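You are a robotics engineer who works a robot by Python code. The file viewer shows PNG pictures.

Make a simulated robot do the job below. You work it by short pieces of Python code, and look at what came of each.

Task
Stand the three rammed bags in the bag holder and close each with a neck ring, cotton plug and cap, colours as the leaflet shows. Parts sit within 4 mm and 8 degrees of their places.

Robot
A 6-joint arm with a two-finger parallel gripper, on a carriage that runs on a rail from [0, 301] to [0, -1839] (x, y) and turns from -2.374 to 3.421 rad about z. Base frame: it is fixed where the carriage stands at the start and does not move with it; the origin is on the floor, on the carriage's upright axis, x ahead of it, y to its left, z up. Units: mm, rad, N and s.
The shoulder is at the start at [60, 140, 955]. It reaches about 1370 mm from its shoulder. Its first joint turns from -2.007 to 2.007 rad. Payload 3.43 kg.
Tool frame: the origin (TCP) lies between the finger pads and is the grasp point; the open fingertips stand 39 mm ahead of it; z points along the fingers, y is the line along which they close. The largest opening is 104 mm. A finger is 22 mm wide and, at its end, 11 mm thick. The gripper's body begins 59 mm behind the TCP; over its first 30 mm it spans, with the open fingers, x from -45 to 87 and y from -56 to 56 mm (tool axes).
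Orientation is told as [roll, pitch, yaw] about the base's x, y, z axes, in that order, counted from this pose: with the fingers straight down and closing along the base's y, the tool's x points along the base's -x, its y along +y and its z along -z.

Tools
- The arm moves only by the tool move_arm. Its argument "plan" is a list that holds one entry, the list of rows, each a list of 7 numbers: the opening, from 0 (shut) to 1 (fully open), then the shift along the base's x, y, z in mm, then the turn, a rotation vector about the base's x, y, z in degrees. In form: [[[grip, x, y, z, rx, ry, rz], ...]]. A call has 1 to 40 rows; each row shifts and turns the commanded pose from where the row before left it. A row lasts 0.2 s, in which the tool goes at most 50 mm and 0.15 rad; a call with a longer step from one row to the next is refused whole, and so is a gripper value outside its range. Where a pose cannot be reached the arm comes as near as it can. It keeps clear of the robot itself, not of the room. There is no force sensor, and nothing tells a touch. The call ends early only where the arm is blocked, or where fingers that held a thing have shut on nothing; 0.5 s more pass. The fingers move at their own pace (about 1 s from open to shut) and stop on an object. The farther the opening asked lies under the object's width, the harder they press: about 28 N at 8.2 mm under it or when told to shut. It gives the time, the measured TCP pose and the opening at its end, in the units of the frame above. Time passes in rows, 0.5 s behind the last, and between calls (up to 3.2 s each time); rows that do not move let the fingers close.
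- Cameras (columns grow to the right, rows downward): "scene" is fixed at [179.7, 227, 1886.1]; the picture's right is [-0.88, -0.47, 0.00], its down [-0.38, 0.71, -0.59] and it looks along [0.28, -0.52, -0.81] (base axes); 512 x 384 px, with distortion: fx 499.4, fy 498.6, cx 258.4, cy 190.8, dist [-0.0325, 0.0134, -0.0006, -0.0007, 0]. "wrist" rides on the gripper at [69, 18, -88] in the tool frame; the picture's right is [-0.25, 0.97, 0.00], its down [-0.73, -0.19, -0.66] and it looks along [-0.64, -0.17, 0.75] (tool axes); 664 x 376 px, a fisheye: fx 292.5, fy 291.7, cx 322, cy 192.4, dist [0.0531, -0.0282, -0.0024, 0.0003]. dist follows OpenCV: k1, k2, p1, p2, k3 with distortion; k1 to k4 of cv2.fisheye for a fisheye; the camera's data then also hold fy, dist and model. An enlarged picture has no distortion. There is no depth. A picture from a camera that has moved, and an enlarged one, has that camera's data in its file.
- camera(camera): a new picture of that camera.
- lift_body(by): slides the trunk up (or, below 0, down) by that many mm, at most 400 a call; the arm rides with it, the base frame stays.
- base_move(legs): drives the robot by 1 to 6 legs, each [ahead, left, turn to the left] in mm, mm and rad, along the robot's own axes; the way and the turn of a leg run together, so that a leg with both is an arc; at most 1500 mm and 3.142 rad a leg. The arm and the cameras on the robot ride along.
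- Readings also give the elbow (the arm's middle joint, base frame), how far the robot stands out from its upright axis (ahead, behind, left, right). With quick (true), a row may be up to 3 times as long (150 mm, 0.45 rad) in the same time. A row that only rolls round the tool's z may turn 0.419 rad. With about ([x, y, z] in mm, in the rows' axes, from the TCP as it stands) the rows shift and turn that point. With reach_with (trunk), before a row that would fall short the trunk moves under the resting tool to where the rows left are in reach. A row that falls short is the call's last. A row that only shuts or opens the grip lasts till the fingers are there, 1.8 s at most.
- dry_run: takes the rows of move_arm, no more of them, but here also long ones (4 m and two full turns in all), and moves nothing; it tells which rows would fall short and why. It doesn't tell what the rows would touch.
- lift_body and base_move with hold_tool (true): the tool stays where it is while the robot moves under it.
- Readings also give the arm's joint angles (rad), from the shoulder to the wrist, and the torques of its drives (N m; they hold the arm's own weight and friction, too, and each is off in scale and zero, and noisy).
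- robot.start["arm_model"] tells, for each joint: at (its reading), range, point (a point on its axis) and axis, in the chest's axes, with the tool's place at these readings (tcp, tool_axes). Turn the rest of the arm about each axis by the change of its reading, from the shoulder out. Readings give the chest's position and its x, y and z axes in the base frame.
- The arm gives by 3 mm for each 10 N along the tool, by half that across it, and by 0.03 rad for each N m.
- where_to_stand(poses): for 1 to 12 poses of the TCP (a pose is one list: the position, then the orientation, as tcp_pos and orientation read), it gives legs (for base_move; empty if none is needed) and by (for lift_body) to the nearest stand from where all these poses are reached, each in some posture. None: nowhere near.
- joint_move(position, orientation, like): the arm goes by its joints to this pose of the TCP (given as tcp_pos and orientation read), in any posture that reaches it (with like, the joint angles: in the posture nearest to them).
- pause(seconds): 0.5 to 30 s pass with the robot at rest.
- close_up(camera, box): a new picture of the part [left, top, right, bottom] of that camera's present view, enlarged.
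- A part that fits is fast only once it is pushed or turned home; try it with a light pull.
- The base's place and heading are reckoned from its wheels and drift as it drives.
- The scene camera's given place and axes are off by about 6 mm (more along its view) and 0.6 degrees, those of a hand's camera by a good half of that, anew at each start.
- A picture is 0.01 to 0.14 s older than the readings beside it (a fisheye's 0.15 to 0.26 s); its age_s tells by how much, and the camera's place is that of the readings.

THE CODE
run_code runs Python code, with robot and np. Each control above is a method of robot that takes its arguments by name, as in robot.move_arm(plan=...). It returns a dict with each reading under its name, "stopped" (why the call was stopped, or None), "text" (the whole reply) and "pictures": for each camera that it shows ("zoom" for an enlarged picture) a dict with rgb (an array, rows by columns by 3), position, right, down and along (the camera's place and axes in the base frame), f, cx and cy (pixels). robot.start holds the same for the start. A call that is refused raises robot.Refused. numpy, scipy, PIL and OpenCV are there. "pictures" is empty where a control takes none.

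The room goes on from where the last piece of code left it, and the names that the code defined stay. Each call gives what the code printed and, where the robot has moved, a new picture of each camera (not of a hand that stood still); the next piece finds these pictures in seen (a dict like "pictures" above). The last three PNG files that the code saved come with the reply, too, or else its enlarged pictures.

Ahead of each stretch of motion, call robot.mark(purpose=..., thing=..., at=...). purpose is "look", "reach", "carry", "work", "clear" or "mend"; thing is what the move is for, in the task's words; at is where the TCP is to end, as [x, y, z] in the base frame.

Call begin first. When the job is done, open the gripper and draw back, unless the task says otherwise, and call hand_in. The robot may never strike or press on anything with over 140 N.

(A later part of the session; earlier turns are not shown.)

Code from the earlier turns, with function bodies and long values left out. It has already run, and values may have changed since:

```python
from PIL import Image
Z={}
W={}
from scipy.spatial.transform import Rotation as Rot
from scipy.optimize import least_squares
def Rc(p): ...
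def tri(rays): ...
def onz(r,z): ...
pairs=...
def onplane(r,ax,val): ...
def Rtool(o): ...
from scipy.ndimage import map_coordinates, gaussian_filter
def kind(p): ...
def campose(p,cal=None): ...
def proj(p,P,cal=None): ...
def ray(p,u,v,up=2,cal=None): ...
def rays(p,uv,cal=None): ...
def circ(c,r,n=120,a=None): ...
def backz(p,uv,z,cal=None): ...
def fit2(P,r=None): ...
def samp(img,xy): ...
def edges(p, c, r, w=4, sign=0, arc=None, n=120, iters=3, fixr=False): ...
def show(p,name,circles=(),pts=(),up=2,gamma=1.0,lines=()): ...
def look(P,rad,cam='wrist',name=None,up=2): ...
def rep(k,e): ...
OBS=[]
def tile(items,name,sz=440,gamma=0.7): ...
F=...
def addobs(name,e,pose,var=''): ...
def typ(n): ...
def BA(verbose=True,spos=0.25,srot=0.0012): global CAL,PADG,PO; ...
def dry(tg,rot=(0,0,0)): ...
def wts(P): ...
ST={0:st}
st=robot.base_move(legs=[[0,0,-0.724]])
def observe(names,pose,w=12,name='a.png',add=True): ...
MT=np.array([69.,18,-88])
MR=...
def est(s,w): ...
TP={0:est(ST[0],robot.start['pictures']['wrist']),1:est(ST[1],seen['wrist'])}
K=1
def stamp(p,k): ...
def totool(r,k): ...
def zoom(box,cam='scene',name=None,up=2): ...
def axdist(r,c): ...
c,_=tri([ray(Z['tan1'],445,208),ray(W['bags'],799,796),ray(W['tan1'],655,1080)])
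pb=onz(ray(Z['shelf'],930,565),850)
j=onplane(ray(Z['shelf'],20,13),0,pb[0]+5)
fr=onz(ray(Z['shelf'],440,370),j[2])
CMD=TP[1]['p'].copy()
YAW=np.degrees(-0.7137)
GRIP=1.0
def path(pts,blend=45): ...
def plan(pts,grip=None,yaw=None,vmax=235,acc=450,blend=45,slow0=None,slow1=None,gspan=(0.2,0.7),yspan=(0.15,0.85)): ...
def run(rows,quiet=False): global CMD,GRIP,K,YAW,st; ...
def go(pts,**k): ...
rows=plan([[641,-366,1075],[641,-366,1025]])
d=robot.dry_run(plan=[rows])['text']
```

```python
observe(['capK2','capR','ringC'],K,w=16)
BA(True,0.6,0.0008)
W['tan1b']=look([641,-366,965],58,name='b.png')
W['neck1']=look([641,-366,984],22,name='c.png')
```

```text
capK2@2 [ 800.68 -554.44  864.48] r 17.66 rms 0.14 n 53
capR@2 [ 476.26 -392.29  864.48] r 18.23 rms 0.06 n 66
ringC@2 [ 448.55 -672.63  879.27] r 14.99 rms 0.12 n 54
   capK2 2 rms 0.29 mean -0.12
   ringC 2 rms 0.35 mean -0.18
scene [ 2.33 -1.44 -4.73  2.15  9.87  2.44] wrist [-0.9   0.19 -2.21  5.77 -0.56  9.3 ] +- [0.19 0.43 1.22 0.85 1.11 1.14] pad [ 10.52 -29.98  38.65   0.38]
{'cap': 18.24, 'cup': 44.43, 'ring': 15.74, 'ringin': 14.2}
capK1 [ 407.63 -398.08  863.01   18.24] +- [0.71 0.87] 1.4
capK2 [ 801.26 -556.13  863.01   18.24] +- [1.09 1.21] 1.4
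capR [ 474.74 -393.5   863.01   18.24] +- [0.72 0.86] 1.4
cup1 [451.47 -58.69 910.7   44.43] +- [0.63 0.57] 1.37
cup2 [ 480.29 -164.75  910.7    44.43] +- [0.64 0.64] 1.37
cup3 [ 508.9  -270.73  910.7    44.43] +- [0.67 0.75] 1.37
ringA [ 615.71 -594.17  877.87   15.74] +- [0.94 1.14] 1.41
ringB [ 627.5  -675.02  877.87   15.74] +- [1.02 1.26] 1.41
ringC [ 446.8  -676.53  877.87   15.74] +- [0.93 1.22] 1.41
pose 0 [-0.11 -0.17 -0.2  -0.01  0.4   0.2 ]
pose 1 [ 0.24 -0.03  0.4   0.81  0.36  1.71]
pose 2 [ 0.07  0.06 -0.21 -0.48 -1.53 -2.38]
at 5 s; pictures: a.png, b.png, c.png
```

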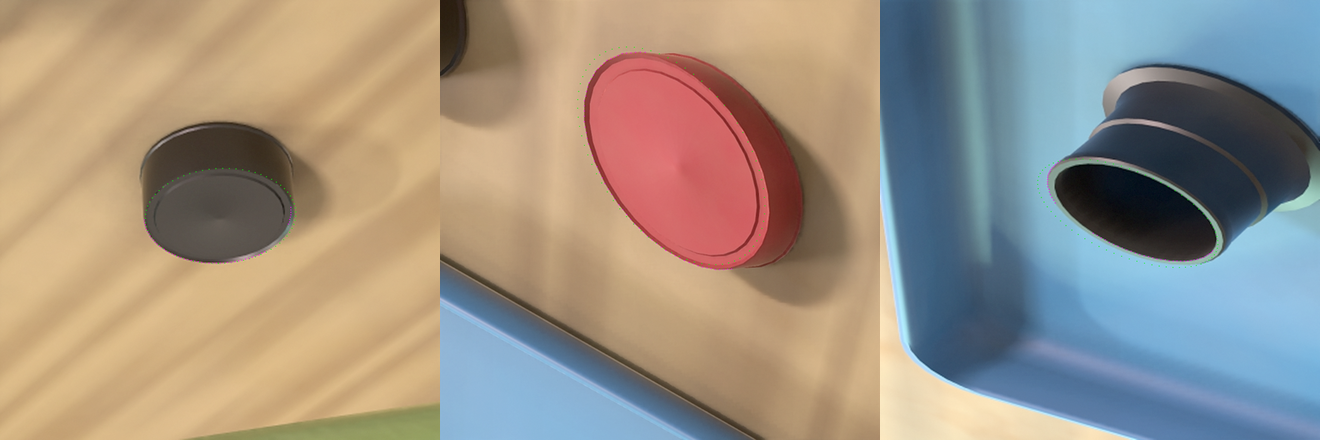

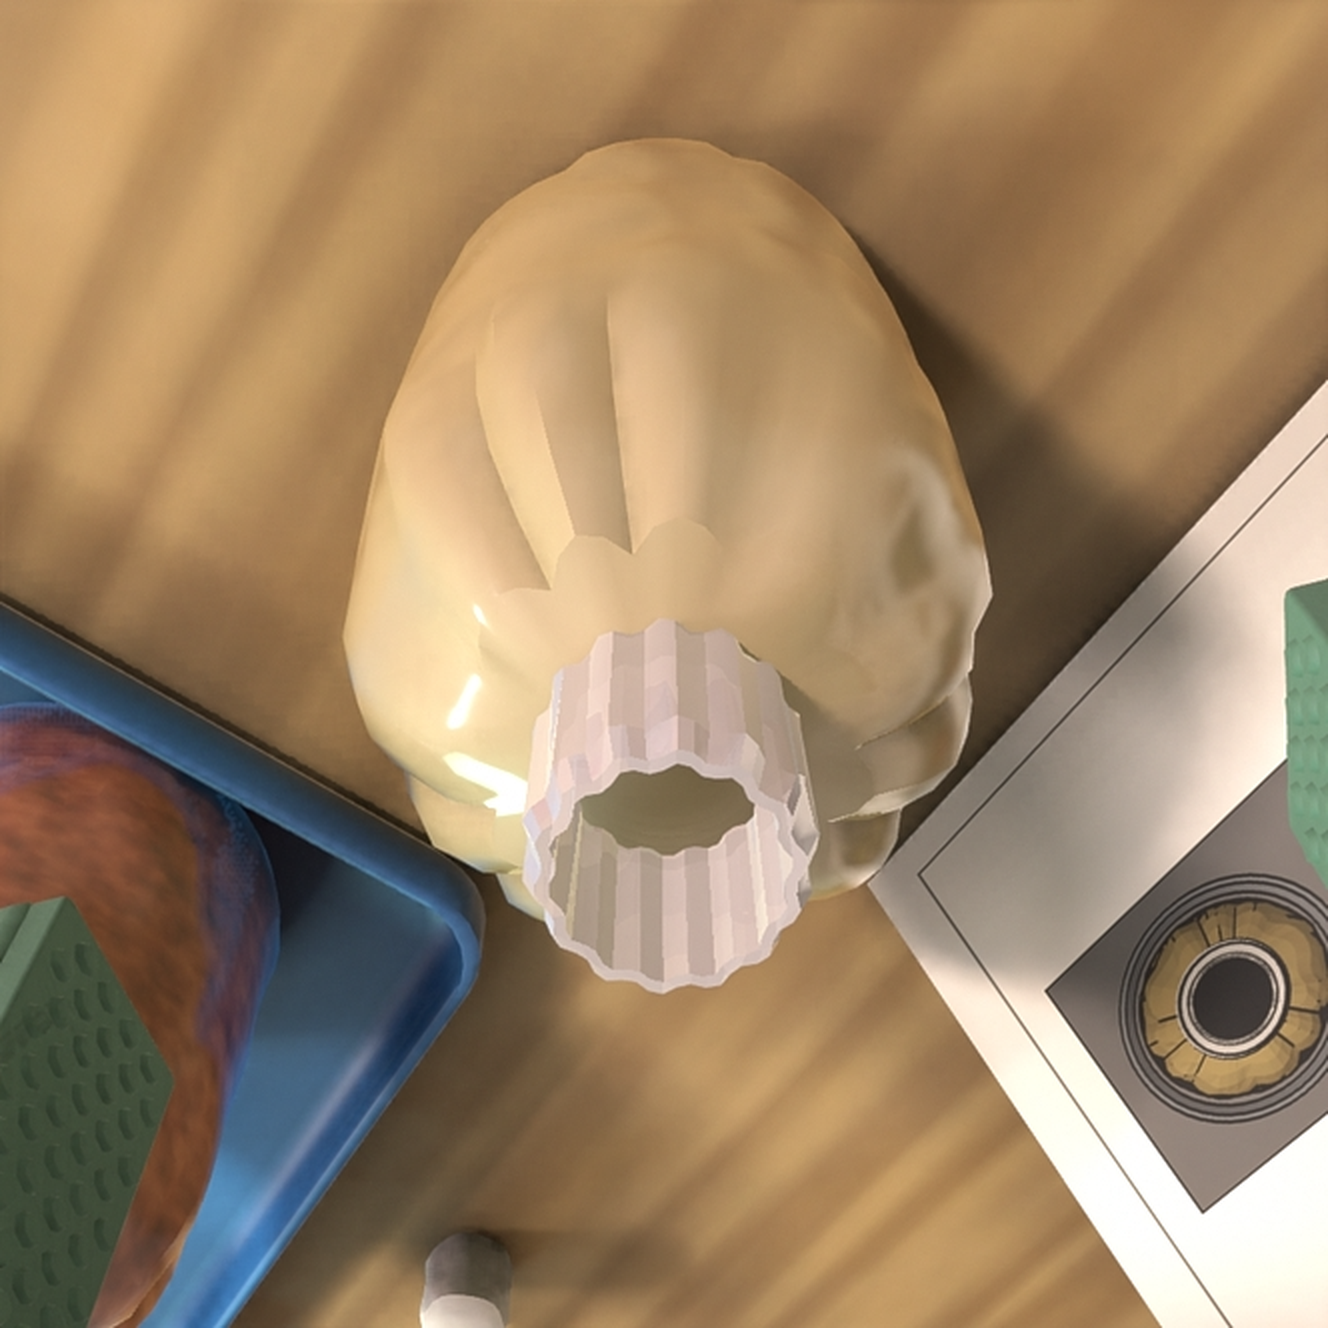

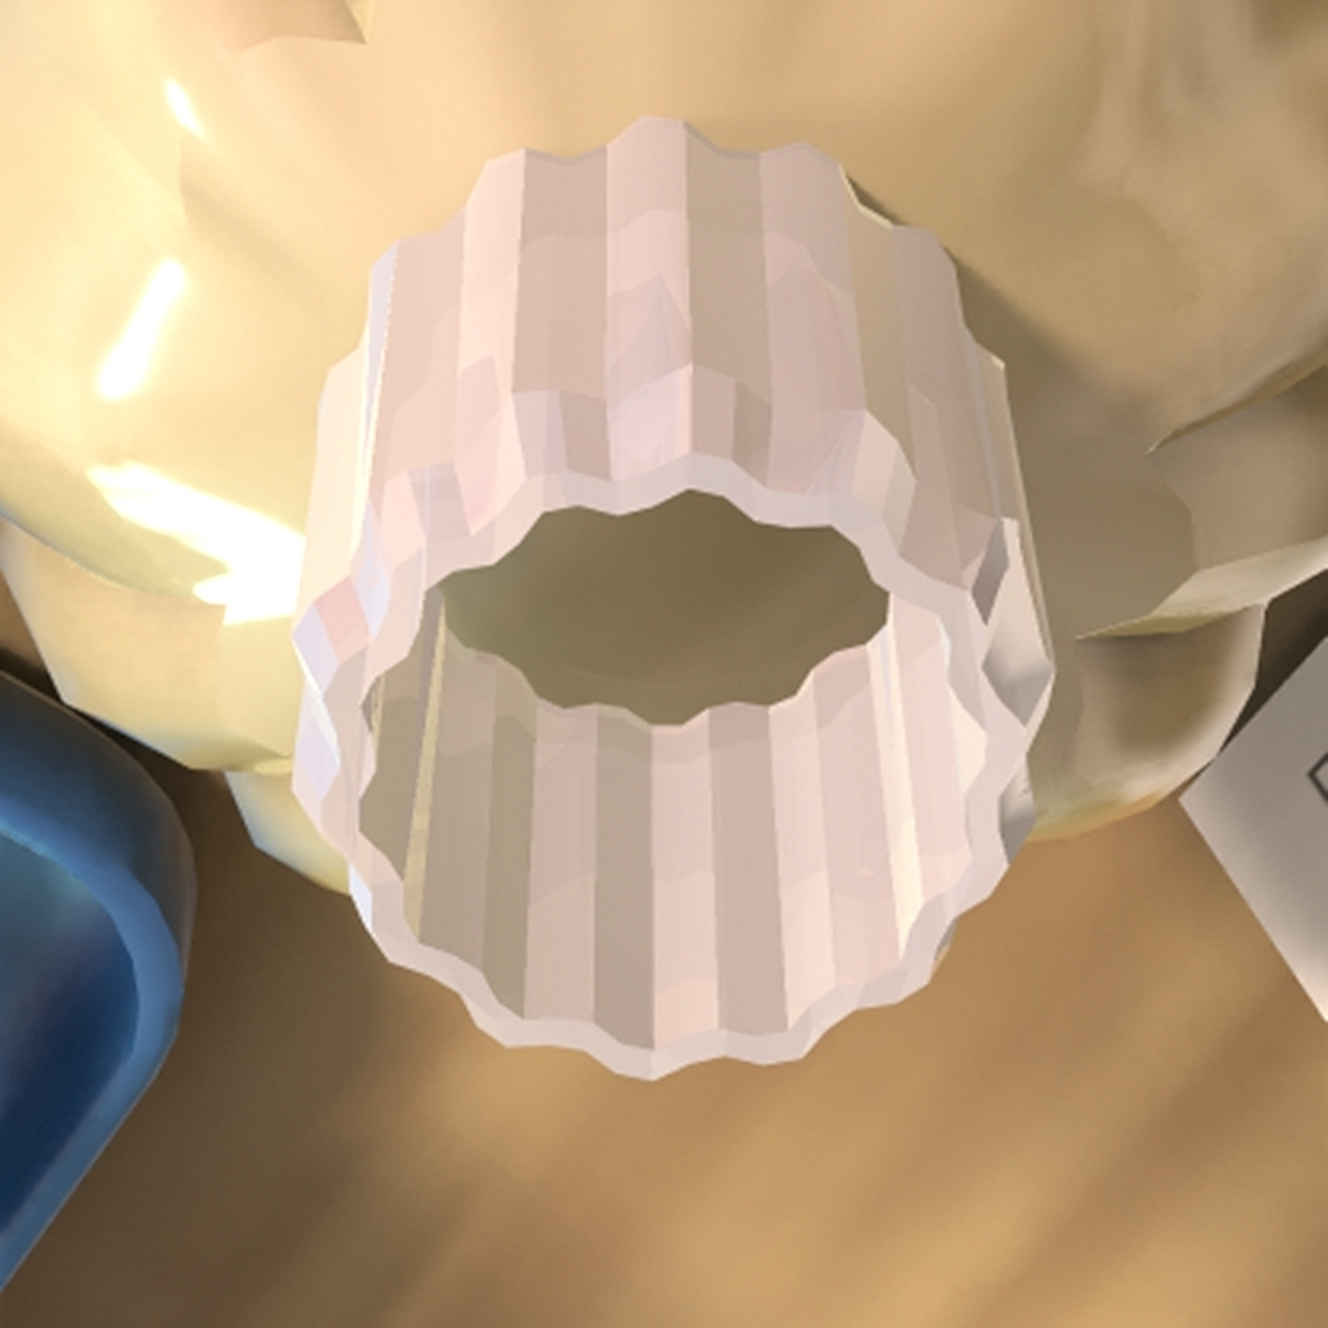

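```python
def edges(p,c,r,w=4,sign=0,arc=None,n=120,iters=3,fixr=False,outer=0,thr=0.3,wmin=1.8):
    img=gaussian_filter(p['rgb'].astype(float),(0.7,0.7,0));c=np.array(c,float)
    o,_=campose(p);a0=np.arctan2(o[1]-c[1],o[0]-c[0])
    if arc is None:a=np.linspace(0,2*np.pi,n,endpoint=False)
    else:
        arcs=np.array(arc,float).reshape(-1,2);a=np.concatenate([a0+np.radians(np.arange(x,y,360/n)) for x,y in arcs])
    for it in range(iters):
        u=proj(p,circ(c,r,a=a));t=proj(p,circ(c,r,a=a+1e-3))-u;nn=np.c_[t[:,1],-t[:,0]];nn/=np.linalg.norm(nn,axis=1)[:,None]
        out=proj(p,circ(c,r+.1,a=a))-u;nn*=np.sign((nn*out).sum(1))[:,None]
        s=np.arange(-w,w+.01,.1);xy=u[:,None]+s[None,:,None]*nn[:,None]
        g=samp(img,xy+.6*nn[:,None])-samp(img,xy-.6*nn[:,None])
        g=np.linalg.norm(g,axis=-1) if sign==0 else sign*g.mean(-1)
        i=g.argmax(1)
        if outer:
            pk=np.zeros(g.shape,bool);pk[:,1:-1]=(g[:,1:-1]>=g[:,2:])&(g[:,1:-1]>=g[:,:-2])&(g[:,1:-1]>thr*g.max(1)[:,None])
            from scipy.ndimage import maximum_filter1d
            pk&=g>=maximum_filter1d(g,21,axis=1)
            i=len(s)-1-pk[:,::-1].argmax(1) if outer>0 else pk.argmax(1)
        uv=xy[np.arange(len(a)),i];H,Wd=img.shape[:2]
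        ok=(i>0)&(i<len(s)-1)&(g.max(1)>2.5)&(uv[:,0]>2)&(uv[:,1]>2)&(uv[:,0]<Wd-3)&(uv[:,1]<H-3);uv=uv[ok]
        x,res=fit2(backz(p,uv,c[2]),r if fixr else None);c[:2]=x[:2];r=x[2];w=max(wmin,w*.55)
    k=np.abs(res)<max(3*np.median(np.abs(res))*1.48,0.05)
    return dict(p=p,uv=uv[k],c=c,r=r,rms=res[k].std(),n=int(k.sum()))
items=[]
for o in OBS:
    if o['name'] in('capK2','ringC','capK1') and o['pose']!='S' and not o['var']:
        f=F[o['name']];e=edges(o['p'],f[:3],f[3],w=12,arc=[80,280],outer=1,thr=0.2,wmin=6,iters=4);rep(o['name'],e);o['uv']=e['uv'];items.append((o['p'],[],[e['uv']]))
tile(items,'a.png')
BA(True,0.6,0.0008)
def hand(p,pts,z,r=None,up=2):
    uv=(np.array(pts,float)+.5)/up-.5;P=backz(p,uv,z)
    s=least_squares(lambda x:np.hypot(P[:,0]-x[0],P[:,1]-x[1])-(x[2] if r is None else r),[*P[:,:2].mean(0),12]);x=s.x
    return dict(p=p,uv=uv,c=np.array([x[0],x[1],z]),r=x[2] if r is None else r,rms=s.fun.std(),n=len(uv))
e=hand(W['neck1'],[(692,453),(850,487),(968,592),(1026,735),(1006,868),(930,975),(795,1060),(652,1080),(510,1046),(388,960),(335,830),(335,690),(410,550),(530,480)],987.5);rep('neck',e)
u=(proj(W['neck1'],e['c'])[0]+.5)*2-.5
c,_=tri([ray(Z['tan1'],445,208),ray(W['bags'],799,796),ray(W['tan1'],655,1092),ray(W['neck1'],*u)]);print(c,_)
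for q in [(343,640),(385,430),(445,280),(990,580),(940,420),(862,272)]:print(q,axdist(ray(W['tan1b'],*q),c))
for q in [(397,280),(886,280),(385,560),(908,560),(383,740),(917,720)]:print(q,axdist(ray(W['tan1'],*q),c))
for k,v in pairs.items(): print(k,*tri([ray(*a) for a in v]))
```

```text
capK1 [ 407.82 -398.51  863.01] r 18.33 rms 0.09 n 64
capK2 [ 801.6  -556.82  863.01] r 18.27 rms 0.10 n 66
capK2 [ 801.48 -555.52  863.01] r 18.25 rms 0.05 n 64
ringC [ 447.9  -675.35  877.87] r 15.68 rms 0.07 n 65
scene [ 1.07 -0.19 -4.59  3.31 10.49  1.23] wrist [-0.97  0.22 -2.32  5.81 -0.04  8.71] +- [0.19 0.43 1.22 0.79 1.06 1.12] pad [ 10.53 -30.04  38.65   0.41]
{'cap': 18.28, 'cup': 44.41, 'ring': 15.77, 'ringin': 14.21}
capK1 [ 408.08 -398.    863.23   18.28] +- [0.7  0.89] 1.42
capK2 [ 801.73 -555.83  863.23   18.28] +- [1.06 1.22] 1.42
capR [ 475.15 -393.34  863.23   18.28] +- [0.71 0.88] 1.42
cup1 [451.53 -58.44 911.07  44.41] +- [0.65 0.58] 1.39
cup2 [ 480.43 -164.43  911.07   44.41] +- [0.65 0.66] 1.39
cup3 [ 509.14 -270.37  911.07   44.41] +- [0.67 0.77] 1.39
ringA [ 616.4  -594.23  877.95   15.77] +- [0.92 1.16] 1.43
ringB [ 628.3  -675.19  877.95   15.77] +- [0.98 1.28] 1.43
ringC [ 447.57 -676.93  877.95   15.77] +- [0.9  1.24] 1.43
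pose 0 [-0.15 -0.35 -0.11 -0.14  0.23 -0.04]
pose 1 [ 0.53 -0.11  0.29  0.52  0.18  1.39]
pose 2 [-0.07  0.32 -0.25 -0.17 -0.46 -0.87]
neck [ 641.79 -366.87  987.5 ] r 12.01 rms 0.13 n 14
[ 641.21 -366.54  988.84] [0.52 0.56 0.34 0.32]
(343, 640) (-31.99, 970.0)
(385, 430) (-35.24, 918.3)
(445, 280) (-35.2, 846.6)
(990, 580) (33.98, 963.1)
(940, 420) (35.63, 919.6)
(862, 272) (34.04, 841.3)
(397, 280) (-36.0, 858.2)
(886, 280) (35.06, 859.5)
(385, 560) (-36.11, 908.8)
(908, 560) (35.35, 910.1)
(383, 740) (-35.43, 938.2)
(917, 720) (35.03, 936.3)
redcap [ 474.73 -393.22  863.32] [0.41 0.41]
blkcap [ 408.3  -399.23  862.37] [0.16 0.16]
ringC [ 447.42 -677.77  876.89] [0.59 0.59]
plugA [ 511.73 -692.02  872.87] [0.17 0.17]
plugB [ 537.54 -743.39  872.57] [0.19 0.19]
redbag [ 599.47 -487.93  993.15] [0.19 0.19]
tan1 [ 641.43 -366.89  988.55] [0.53 0.53]
cup1 [449.19 -56.79 915.08] [0.77 0.77]
cup2 [ 478.57 -162.84  913.69] [1.02 1.02]
cup3 [ 507.39 -268.37  913.9 ] [1.12 1.12]
cornerA [385.58 -21.58 856.59] [0.02 0.02]
cornerB [490.26   7.2  856.85] [0.04 0.04]
cornerC [ 471.42 -336.84  858.65] [0.13 0.13]
at 5 s; pictures: a.png
```

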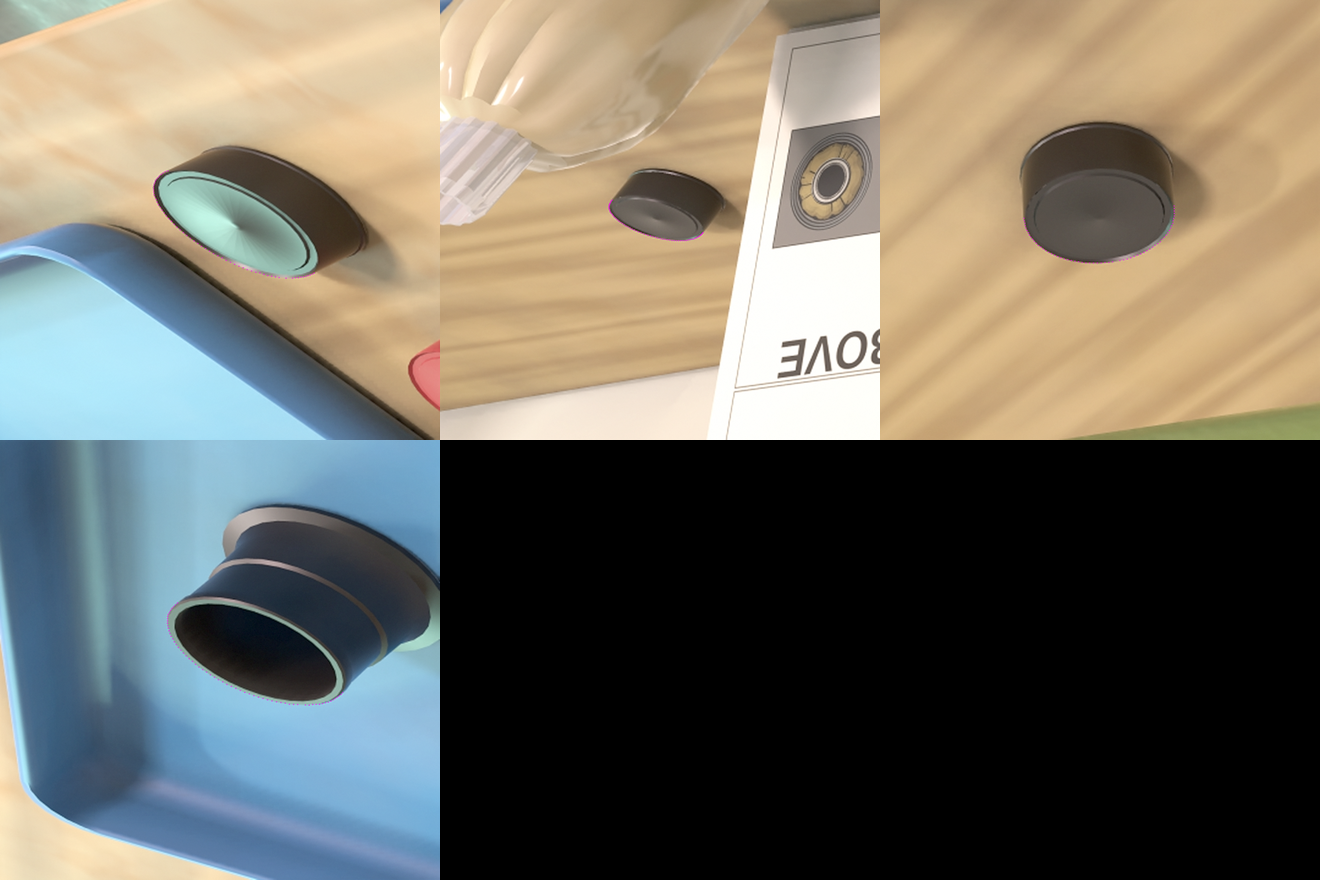

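```python
Z['hand']=look([641,-366,1060],110,'scene',name='a.png')
for x in (4,7,10):
    print(x,[onplane(totool(ray(W['fl'],*q),0),0,x) for q in [(405,1107),(340,1217),(650,1172)]])
    print(x,[onplane(totool(ray(W['fr'],*q),0),0,x) for q in [(743,1060),(828,1158),(437,1218)]])
print([onplane(totool(ray(W['fl'],*q),0),1,-55) for q in [(405,1107),(340,1217),(650,1172)]])
print([onplane(totool(ray(W['fr'],*q),0),1,55) for q in [(743,1060),(828,1158),(437,1218)]])
```

```text
4 [array([  4.  , -60.14, -43.16]), array([  4.  , -60.66, -48.79]), array([  4.  , -43.6 , -48.87])]
4 [array([  4.  ,  57.74, -43.36]), array([  4.  ,  57.98, -48.96]), array([  4.  ,  42.12, -49.03])]
7 [array([  7.  , -56.64, -45.26]), array([  7.  , -57.14, -50.64]), array([  7.  , -40.85, -50.72])]
7 [array([  7.  ,  55.92, -45.46]), array([  7.  ,  56.16, -50.81]), array([  7.  ,  41.  , -50.87])]
10 [array([ 10.  , -53.15, -47.37]), array([ 10.  , -53.62, -52.49]), array([ 10.  , -38.1 , -52.57])]
10 [array([ 10.  ,  54.1 , -47.56]), array([ 10.  ,  54.33, -52.65]), array([ 10.  ,  39.89, -52.71])]
[array([  8.41, -55.  , -46.25]), array([  8.83, -55.  , -51.77]), array([ -8.44, -55.  , -41.2 ])]
[array([  8.51,  55.  , -46.52]), array([  8.9 ,  55.  , -51.97]), array([-30.69,  55.  , -27.73])]
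at 5 s; pictures: a.png
```

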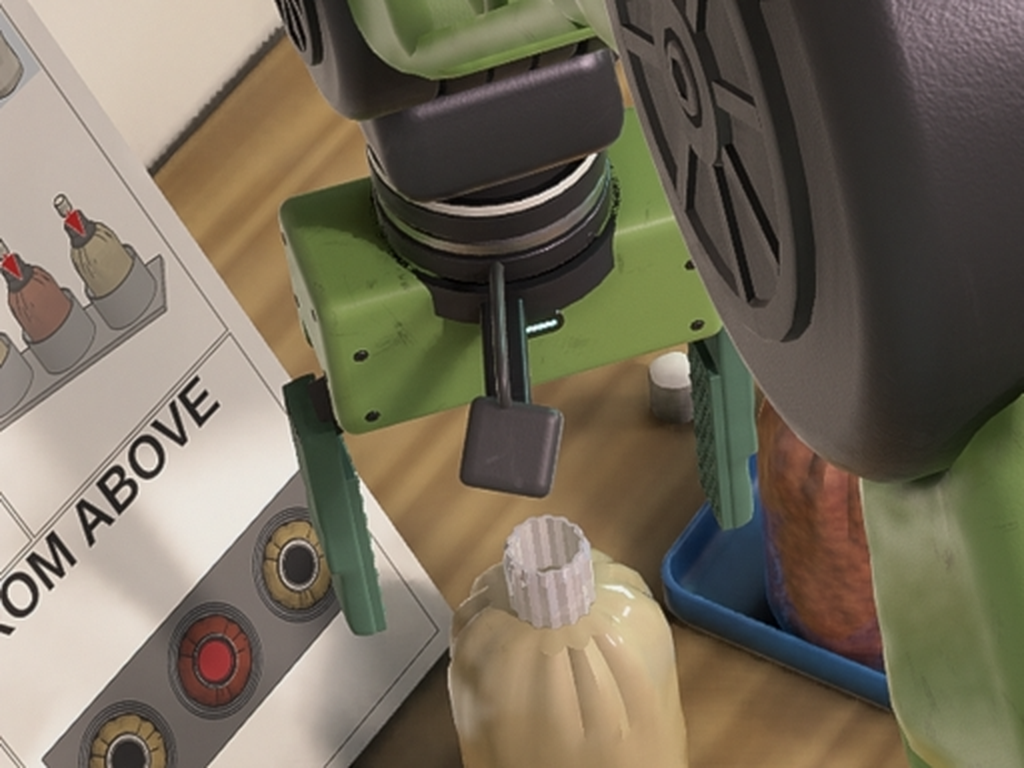

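```python
robot.mark(purpose='reach',thing='first tan bag',at=[641,-366,951])
go([[641.1,-366.4,951]],grip=86/104,vmax=120)
def padlines(k=None,w=None):
    T=TP[K if k is None else k];w=T['w'] if w is None else w;L=[]
    for sy in(-1,1):
        y=sy*(w/2+PADG[3]);h=PADG[0]
        L.append([T['p']+T['R']@np.array(q) for q in [(h,y,PADG[2]),(-h,y,PADG[2]),(-h,y,PADG[1]),(h,y,PADG[1]),(h,y,PADG[2])]])
    return L
p=zoom([170,60,500,300],'wrist');show(p,'a.png',lines=padlines())
```

```text
K 3 t 6.7 cmd [ 641.1 -366.4  951. ] tcp-cmd [-0.2  0.5 -0.9] est-cmd [-0.41 -0.28 -0.71] ori [0.0, 0.001, -0.714] w 85.7 tq [-0.25, -53.74, 0.93, -11.89, 0.03, 0.26, -0.15]
at 7 s; pictures: scene, wrist, a.png
```

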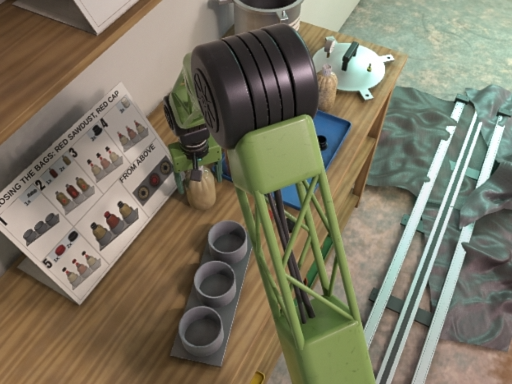

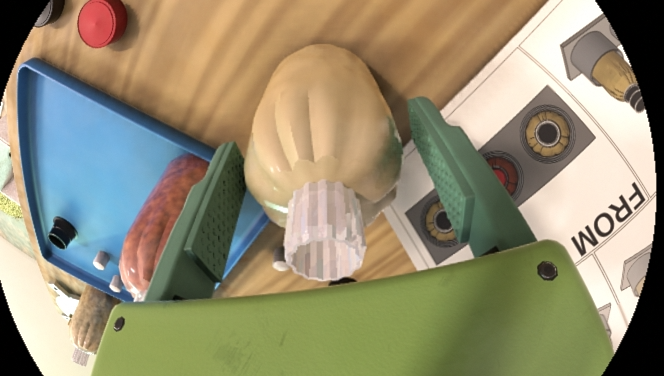

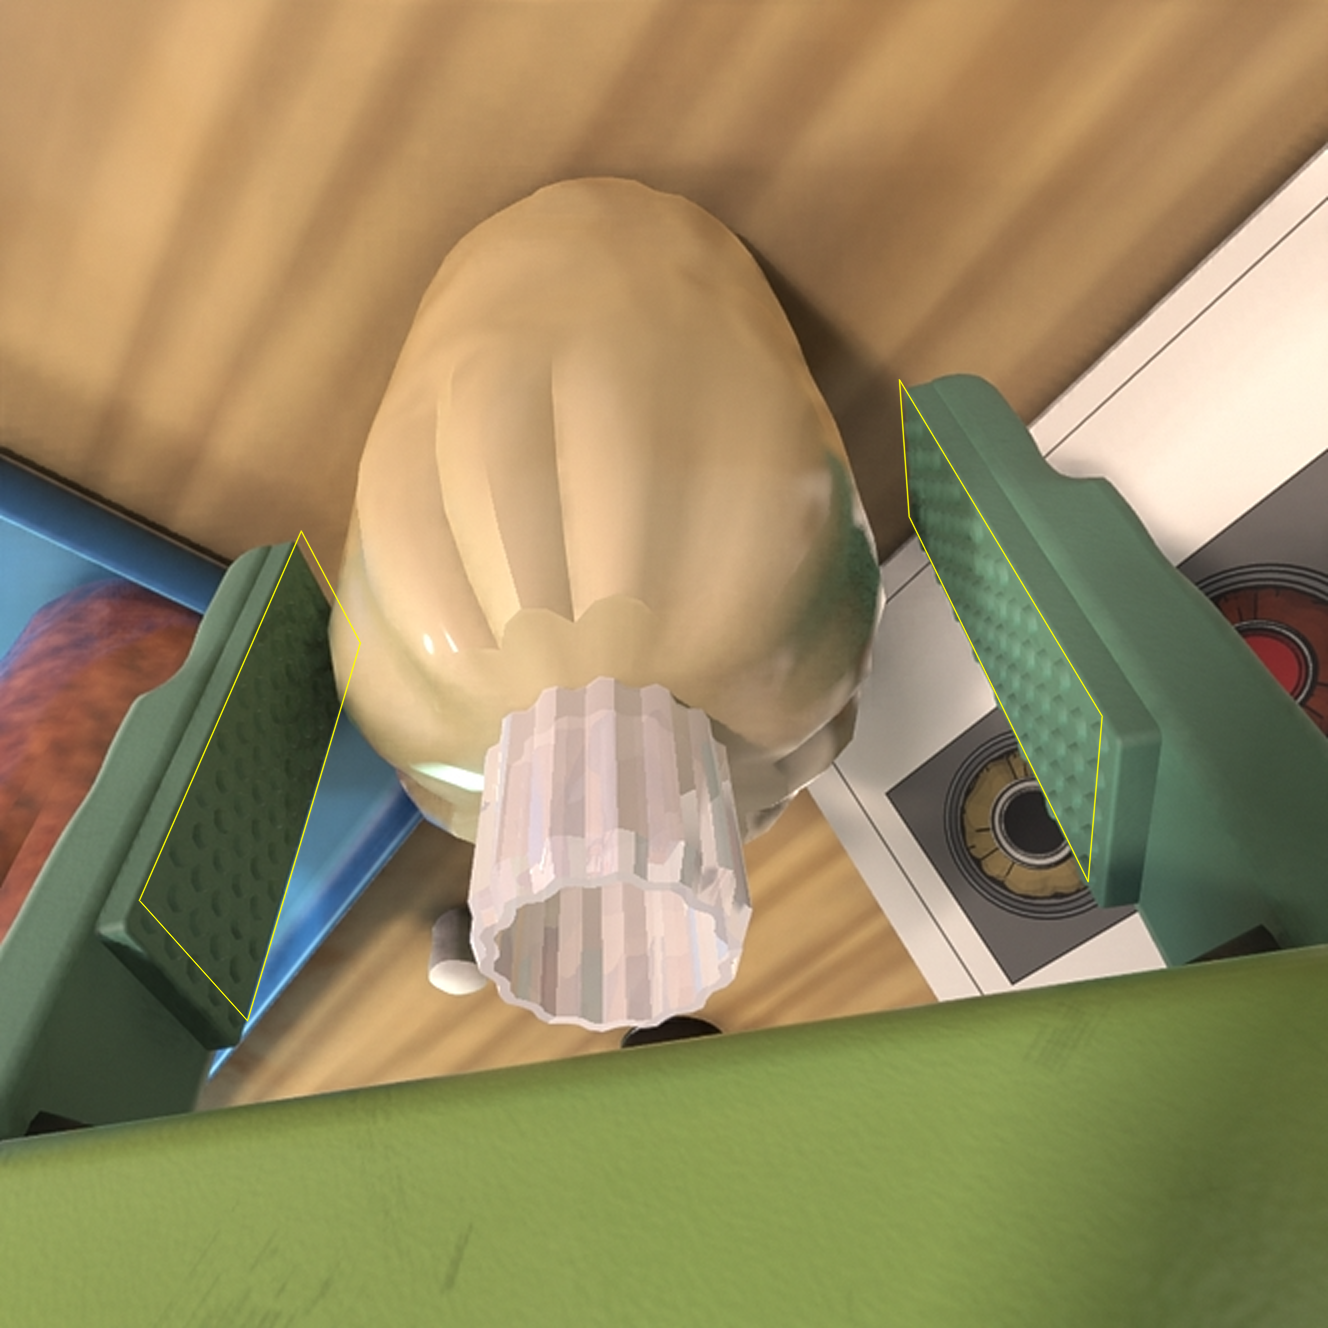

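```python
def padfit(p,obs):
    k=p['k'];T=TP[k]
    def f(x):
        r=[]
        for q,(sx,sy,zi) in obs:
            o,d=totool(ray(p,*q),k);r.append(np.cross(np.array([sx*PADG[0]+x[2],sy*(x[0]/2+PADG[3])+x[3],PADG[1+zi]+x[1]])-o,d))
        return np.ravel(r)
    s=least_squares(f,[T['w'],0,0,0]);print('w read',T['w'],'fit w,dz,dx,dy',s.x,'rms',s.fun.std().round(2));return s.x
PADOBS=[(p,[((294,542),(1,-1,1)),((127,935),(1,-1,0)),((240,1044),(-1,-1,0)),((903,390),(1,1,1)),((1117,742),(1,1,0)),((1100,905),(-1,1,0))])]
padfit(*PADOBS[0])
observe(['capR'],K,w=12,name='/tmp/x.bmp')
e=hand(p,[(607,873),(680,884),(725,915),(738,975),(702,1005),(657,1024),(603,1031),(548,1025),(500,1003),(478,965),(490,920),(535,888)],988.8);rep('neck',e)
run([[60/104,0,0,0,0,0,0]])
p=zoom([170,60,500,300],'wrist');show(p,'a.png',circles=[(e['c'],e['r'])])
```

```text
w read 85.7 fit w,dz,dx,dy [85.96 -2.96 -0.23 -0.15] rms 0.2
capR@3 [ 476.78 -393.94  863.23] r 18.09 rms 0.08 n 67
neck [ 639.82 -366.07  988.8 ] r 11.39 rms 0.21 n 12
K 4 t 7.5 cmd [ 641.1 -366.4  951. ] tcp-cmd [-0.4  0.5 -0.4] est-cmd [-0.6  -0.32 -0.24] ori [0.001, 0.0, -0.714] w 71.4 tq [-0.05, -52.41, 0.53, -11.93, 0.16, 0.2, -0.1]
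at 8 s; pictures: scene, wrist, a.png
```

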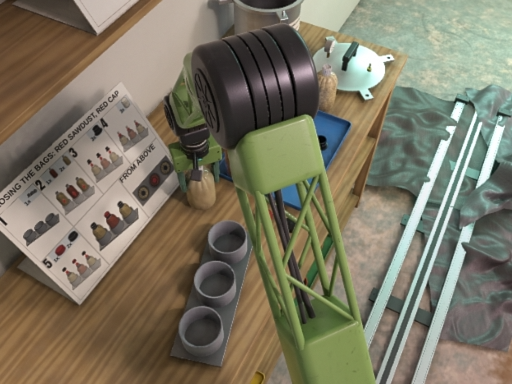

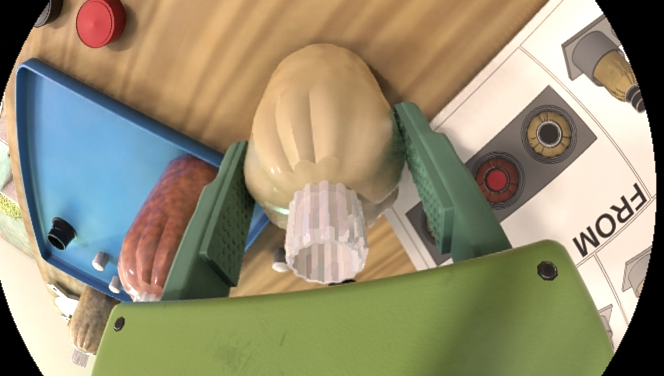

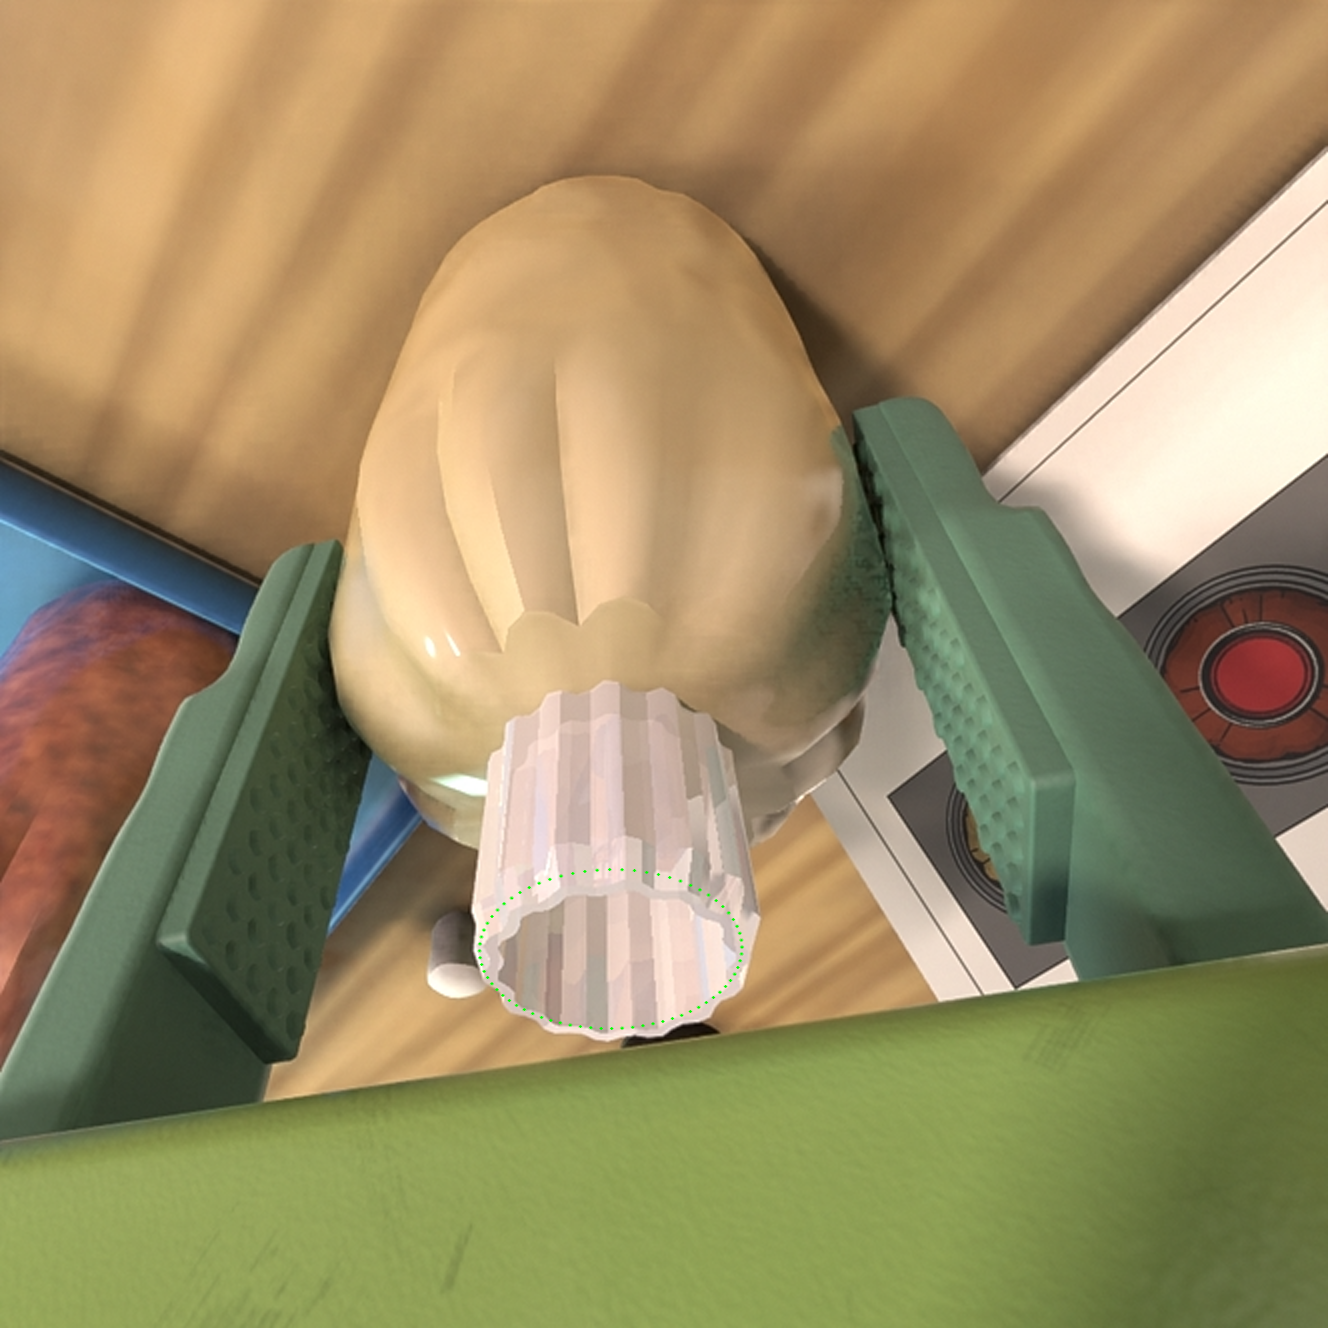

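```python
PADOBS.append((p,[((340,541),(1,-1,1)),((188,943),(1,-1,0)),((297,1058),(-1,-1,0)),((853,412),(1,1,1)),((1032,780),(1,1,0)),((1027,944),(-1,1,0))]));padfit(*PADOBS[-1])
robot.mark(purpose='carry',thing='first tan bag',at=[451.5,-58.4,959])
go([[641,-366.4,1042],[451.5,-58.4,1042],[451.5,-58.4,1023]],blend=70)
observe(['cup2','cup3'],K,w=16)
p=look([451.5,-58.4,911],75);f=F['cup1'];show(p,'b.png',circles=[(f[:3],f[3])])
```

```text
w read 71.4 fit w,dz,dx,dy [71.43 -5.58 -0.26 -0.04] rms 0.14
K 5 t 9.3 cmd [ 451.5  -58.4 1023. ] tcp-cmd [ 107.7 -174.7   18.3] est-cmd [ 108.27 -175.07   18.5 ] ori [-0.002, -0.002, -0.714] w 59.6 tq [-0.45, -40.23, 0.93, -11.62, 0.02, 0.12, -0.07] STOP stopped in row 7: the held thing left the tool; the commanded pose is now the measured one
clock: 9.3
tcp_pos: [559.2, -233.1, 1041.3]
orientation: [-0.002, -0.002, -0.714]
gripper_width: 59.6
joint angles: [-0.138, 0.36, 0.0, 2.1, -0.002, 0.679, 0.14]
joint torques: [-0.45, -40.23, 0.93, -11.62, 0.02, 0.12, -0.07]
elbow: [284.7, -56.0, 1584.7]
joints allow a turn about the tool's z of: [2.793, -3.142]
trunk travel left (down, up): [-570.0, 420.0]
robot x, y, heading: [-0.2, 137.6, -0.717]
stands out: [1548.0, 358.0, 423.0, 1758.0]
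chest position: [1.0, 140.3, 955.3]
chest axes: [[0.7557, -0.6549, -0.0003], [0.6549, 0.7557, 0.0], [0.0002, -0.0002, 1.0]]
stopped in row 7: the held thing left the tool; the commanded pose is now the measured one
Traceback (most recent call last):
  File "code26", line 4, in <module>
    go([[641,-366.4,1042],[451.5,-58.4,1042],[451.5,-58.4,1023]],blend=70)
    ~~^^^^^^^^^^^^^^^^^^^^^^^^^^^^^^^^^^^^^^^^^^^^^^^^^^^^^^^^^^^^^^^^^^^^
  File "code20", line 45, in go
    def go(pts,**k): return run(plan(pts,**k))
                            ~~~^^^^^^^^^^^^^^^
  File "code20", line 43, in run
    if st['stopped']:print(st['text']);raise RuntimeError('stopped')
                                       ^^^^^^^^^^^^^^^^^^^^^^^^^^^^^
RuntimeError: stopped
at 9 s; pictures: scene, wrist
```

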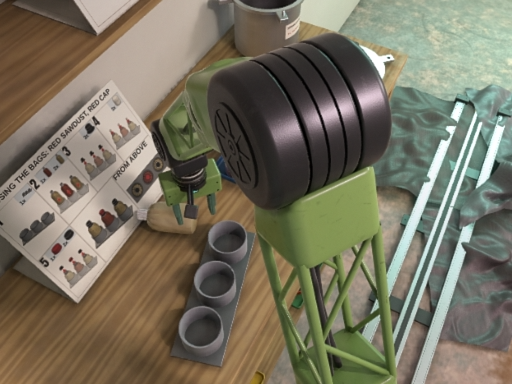

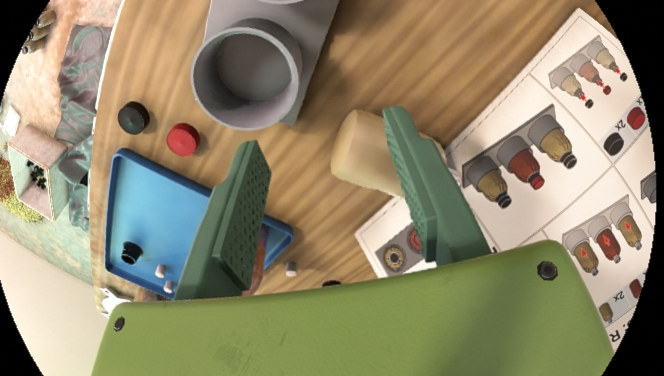

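```python
CMD=TP[5]['p'].copy()
s=robot.camera(camera='wrist');print(s['text'],s['pictures']['wrist']['position'],TP[5]['wp'])
Z['fall']=zoom([120,180,220,255],name='a.png')
W['fall']=zoom([315,75,485,235],'wrist',name='b.png')
observe(['cup3','capR','capK1'],K,w=16,name='c.png',add=False)
```

```text
taken [ 520.  -174.9 1129.6] [ 520.  -174.9 1129.6]
cup3 [ 509.43 -270.87  911.07] r 44.18 rms 0.07 n 117
capR [ 475.34 -393.07  863.23] r 18.13 rms 0.05 n 67
capK1 [ 408.46 -397.77  863.23] r 18.22 rms 0.06 n 65
at 9 s; pictures: a.png, b.png, c.png
```

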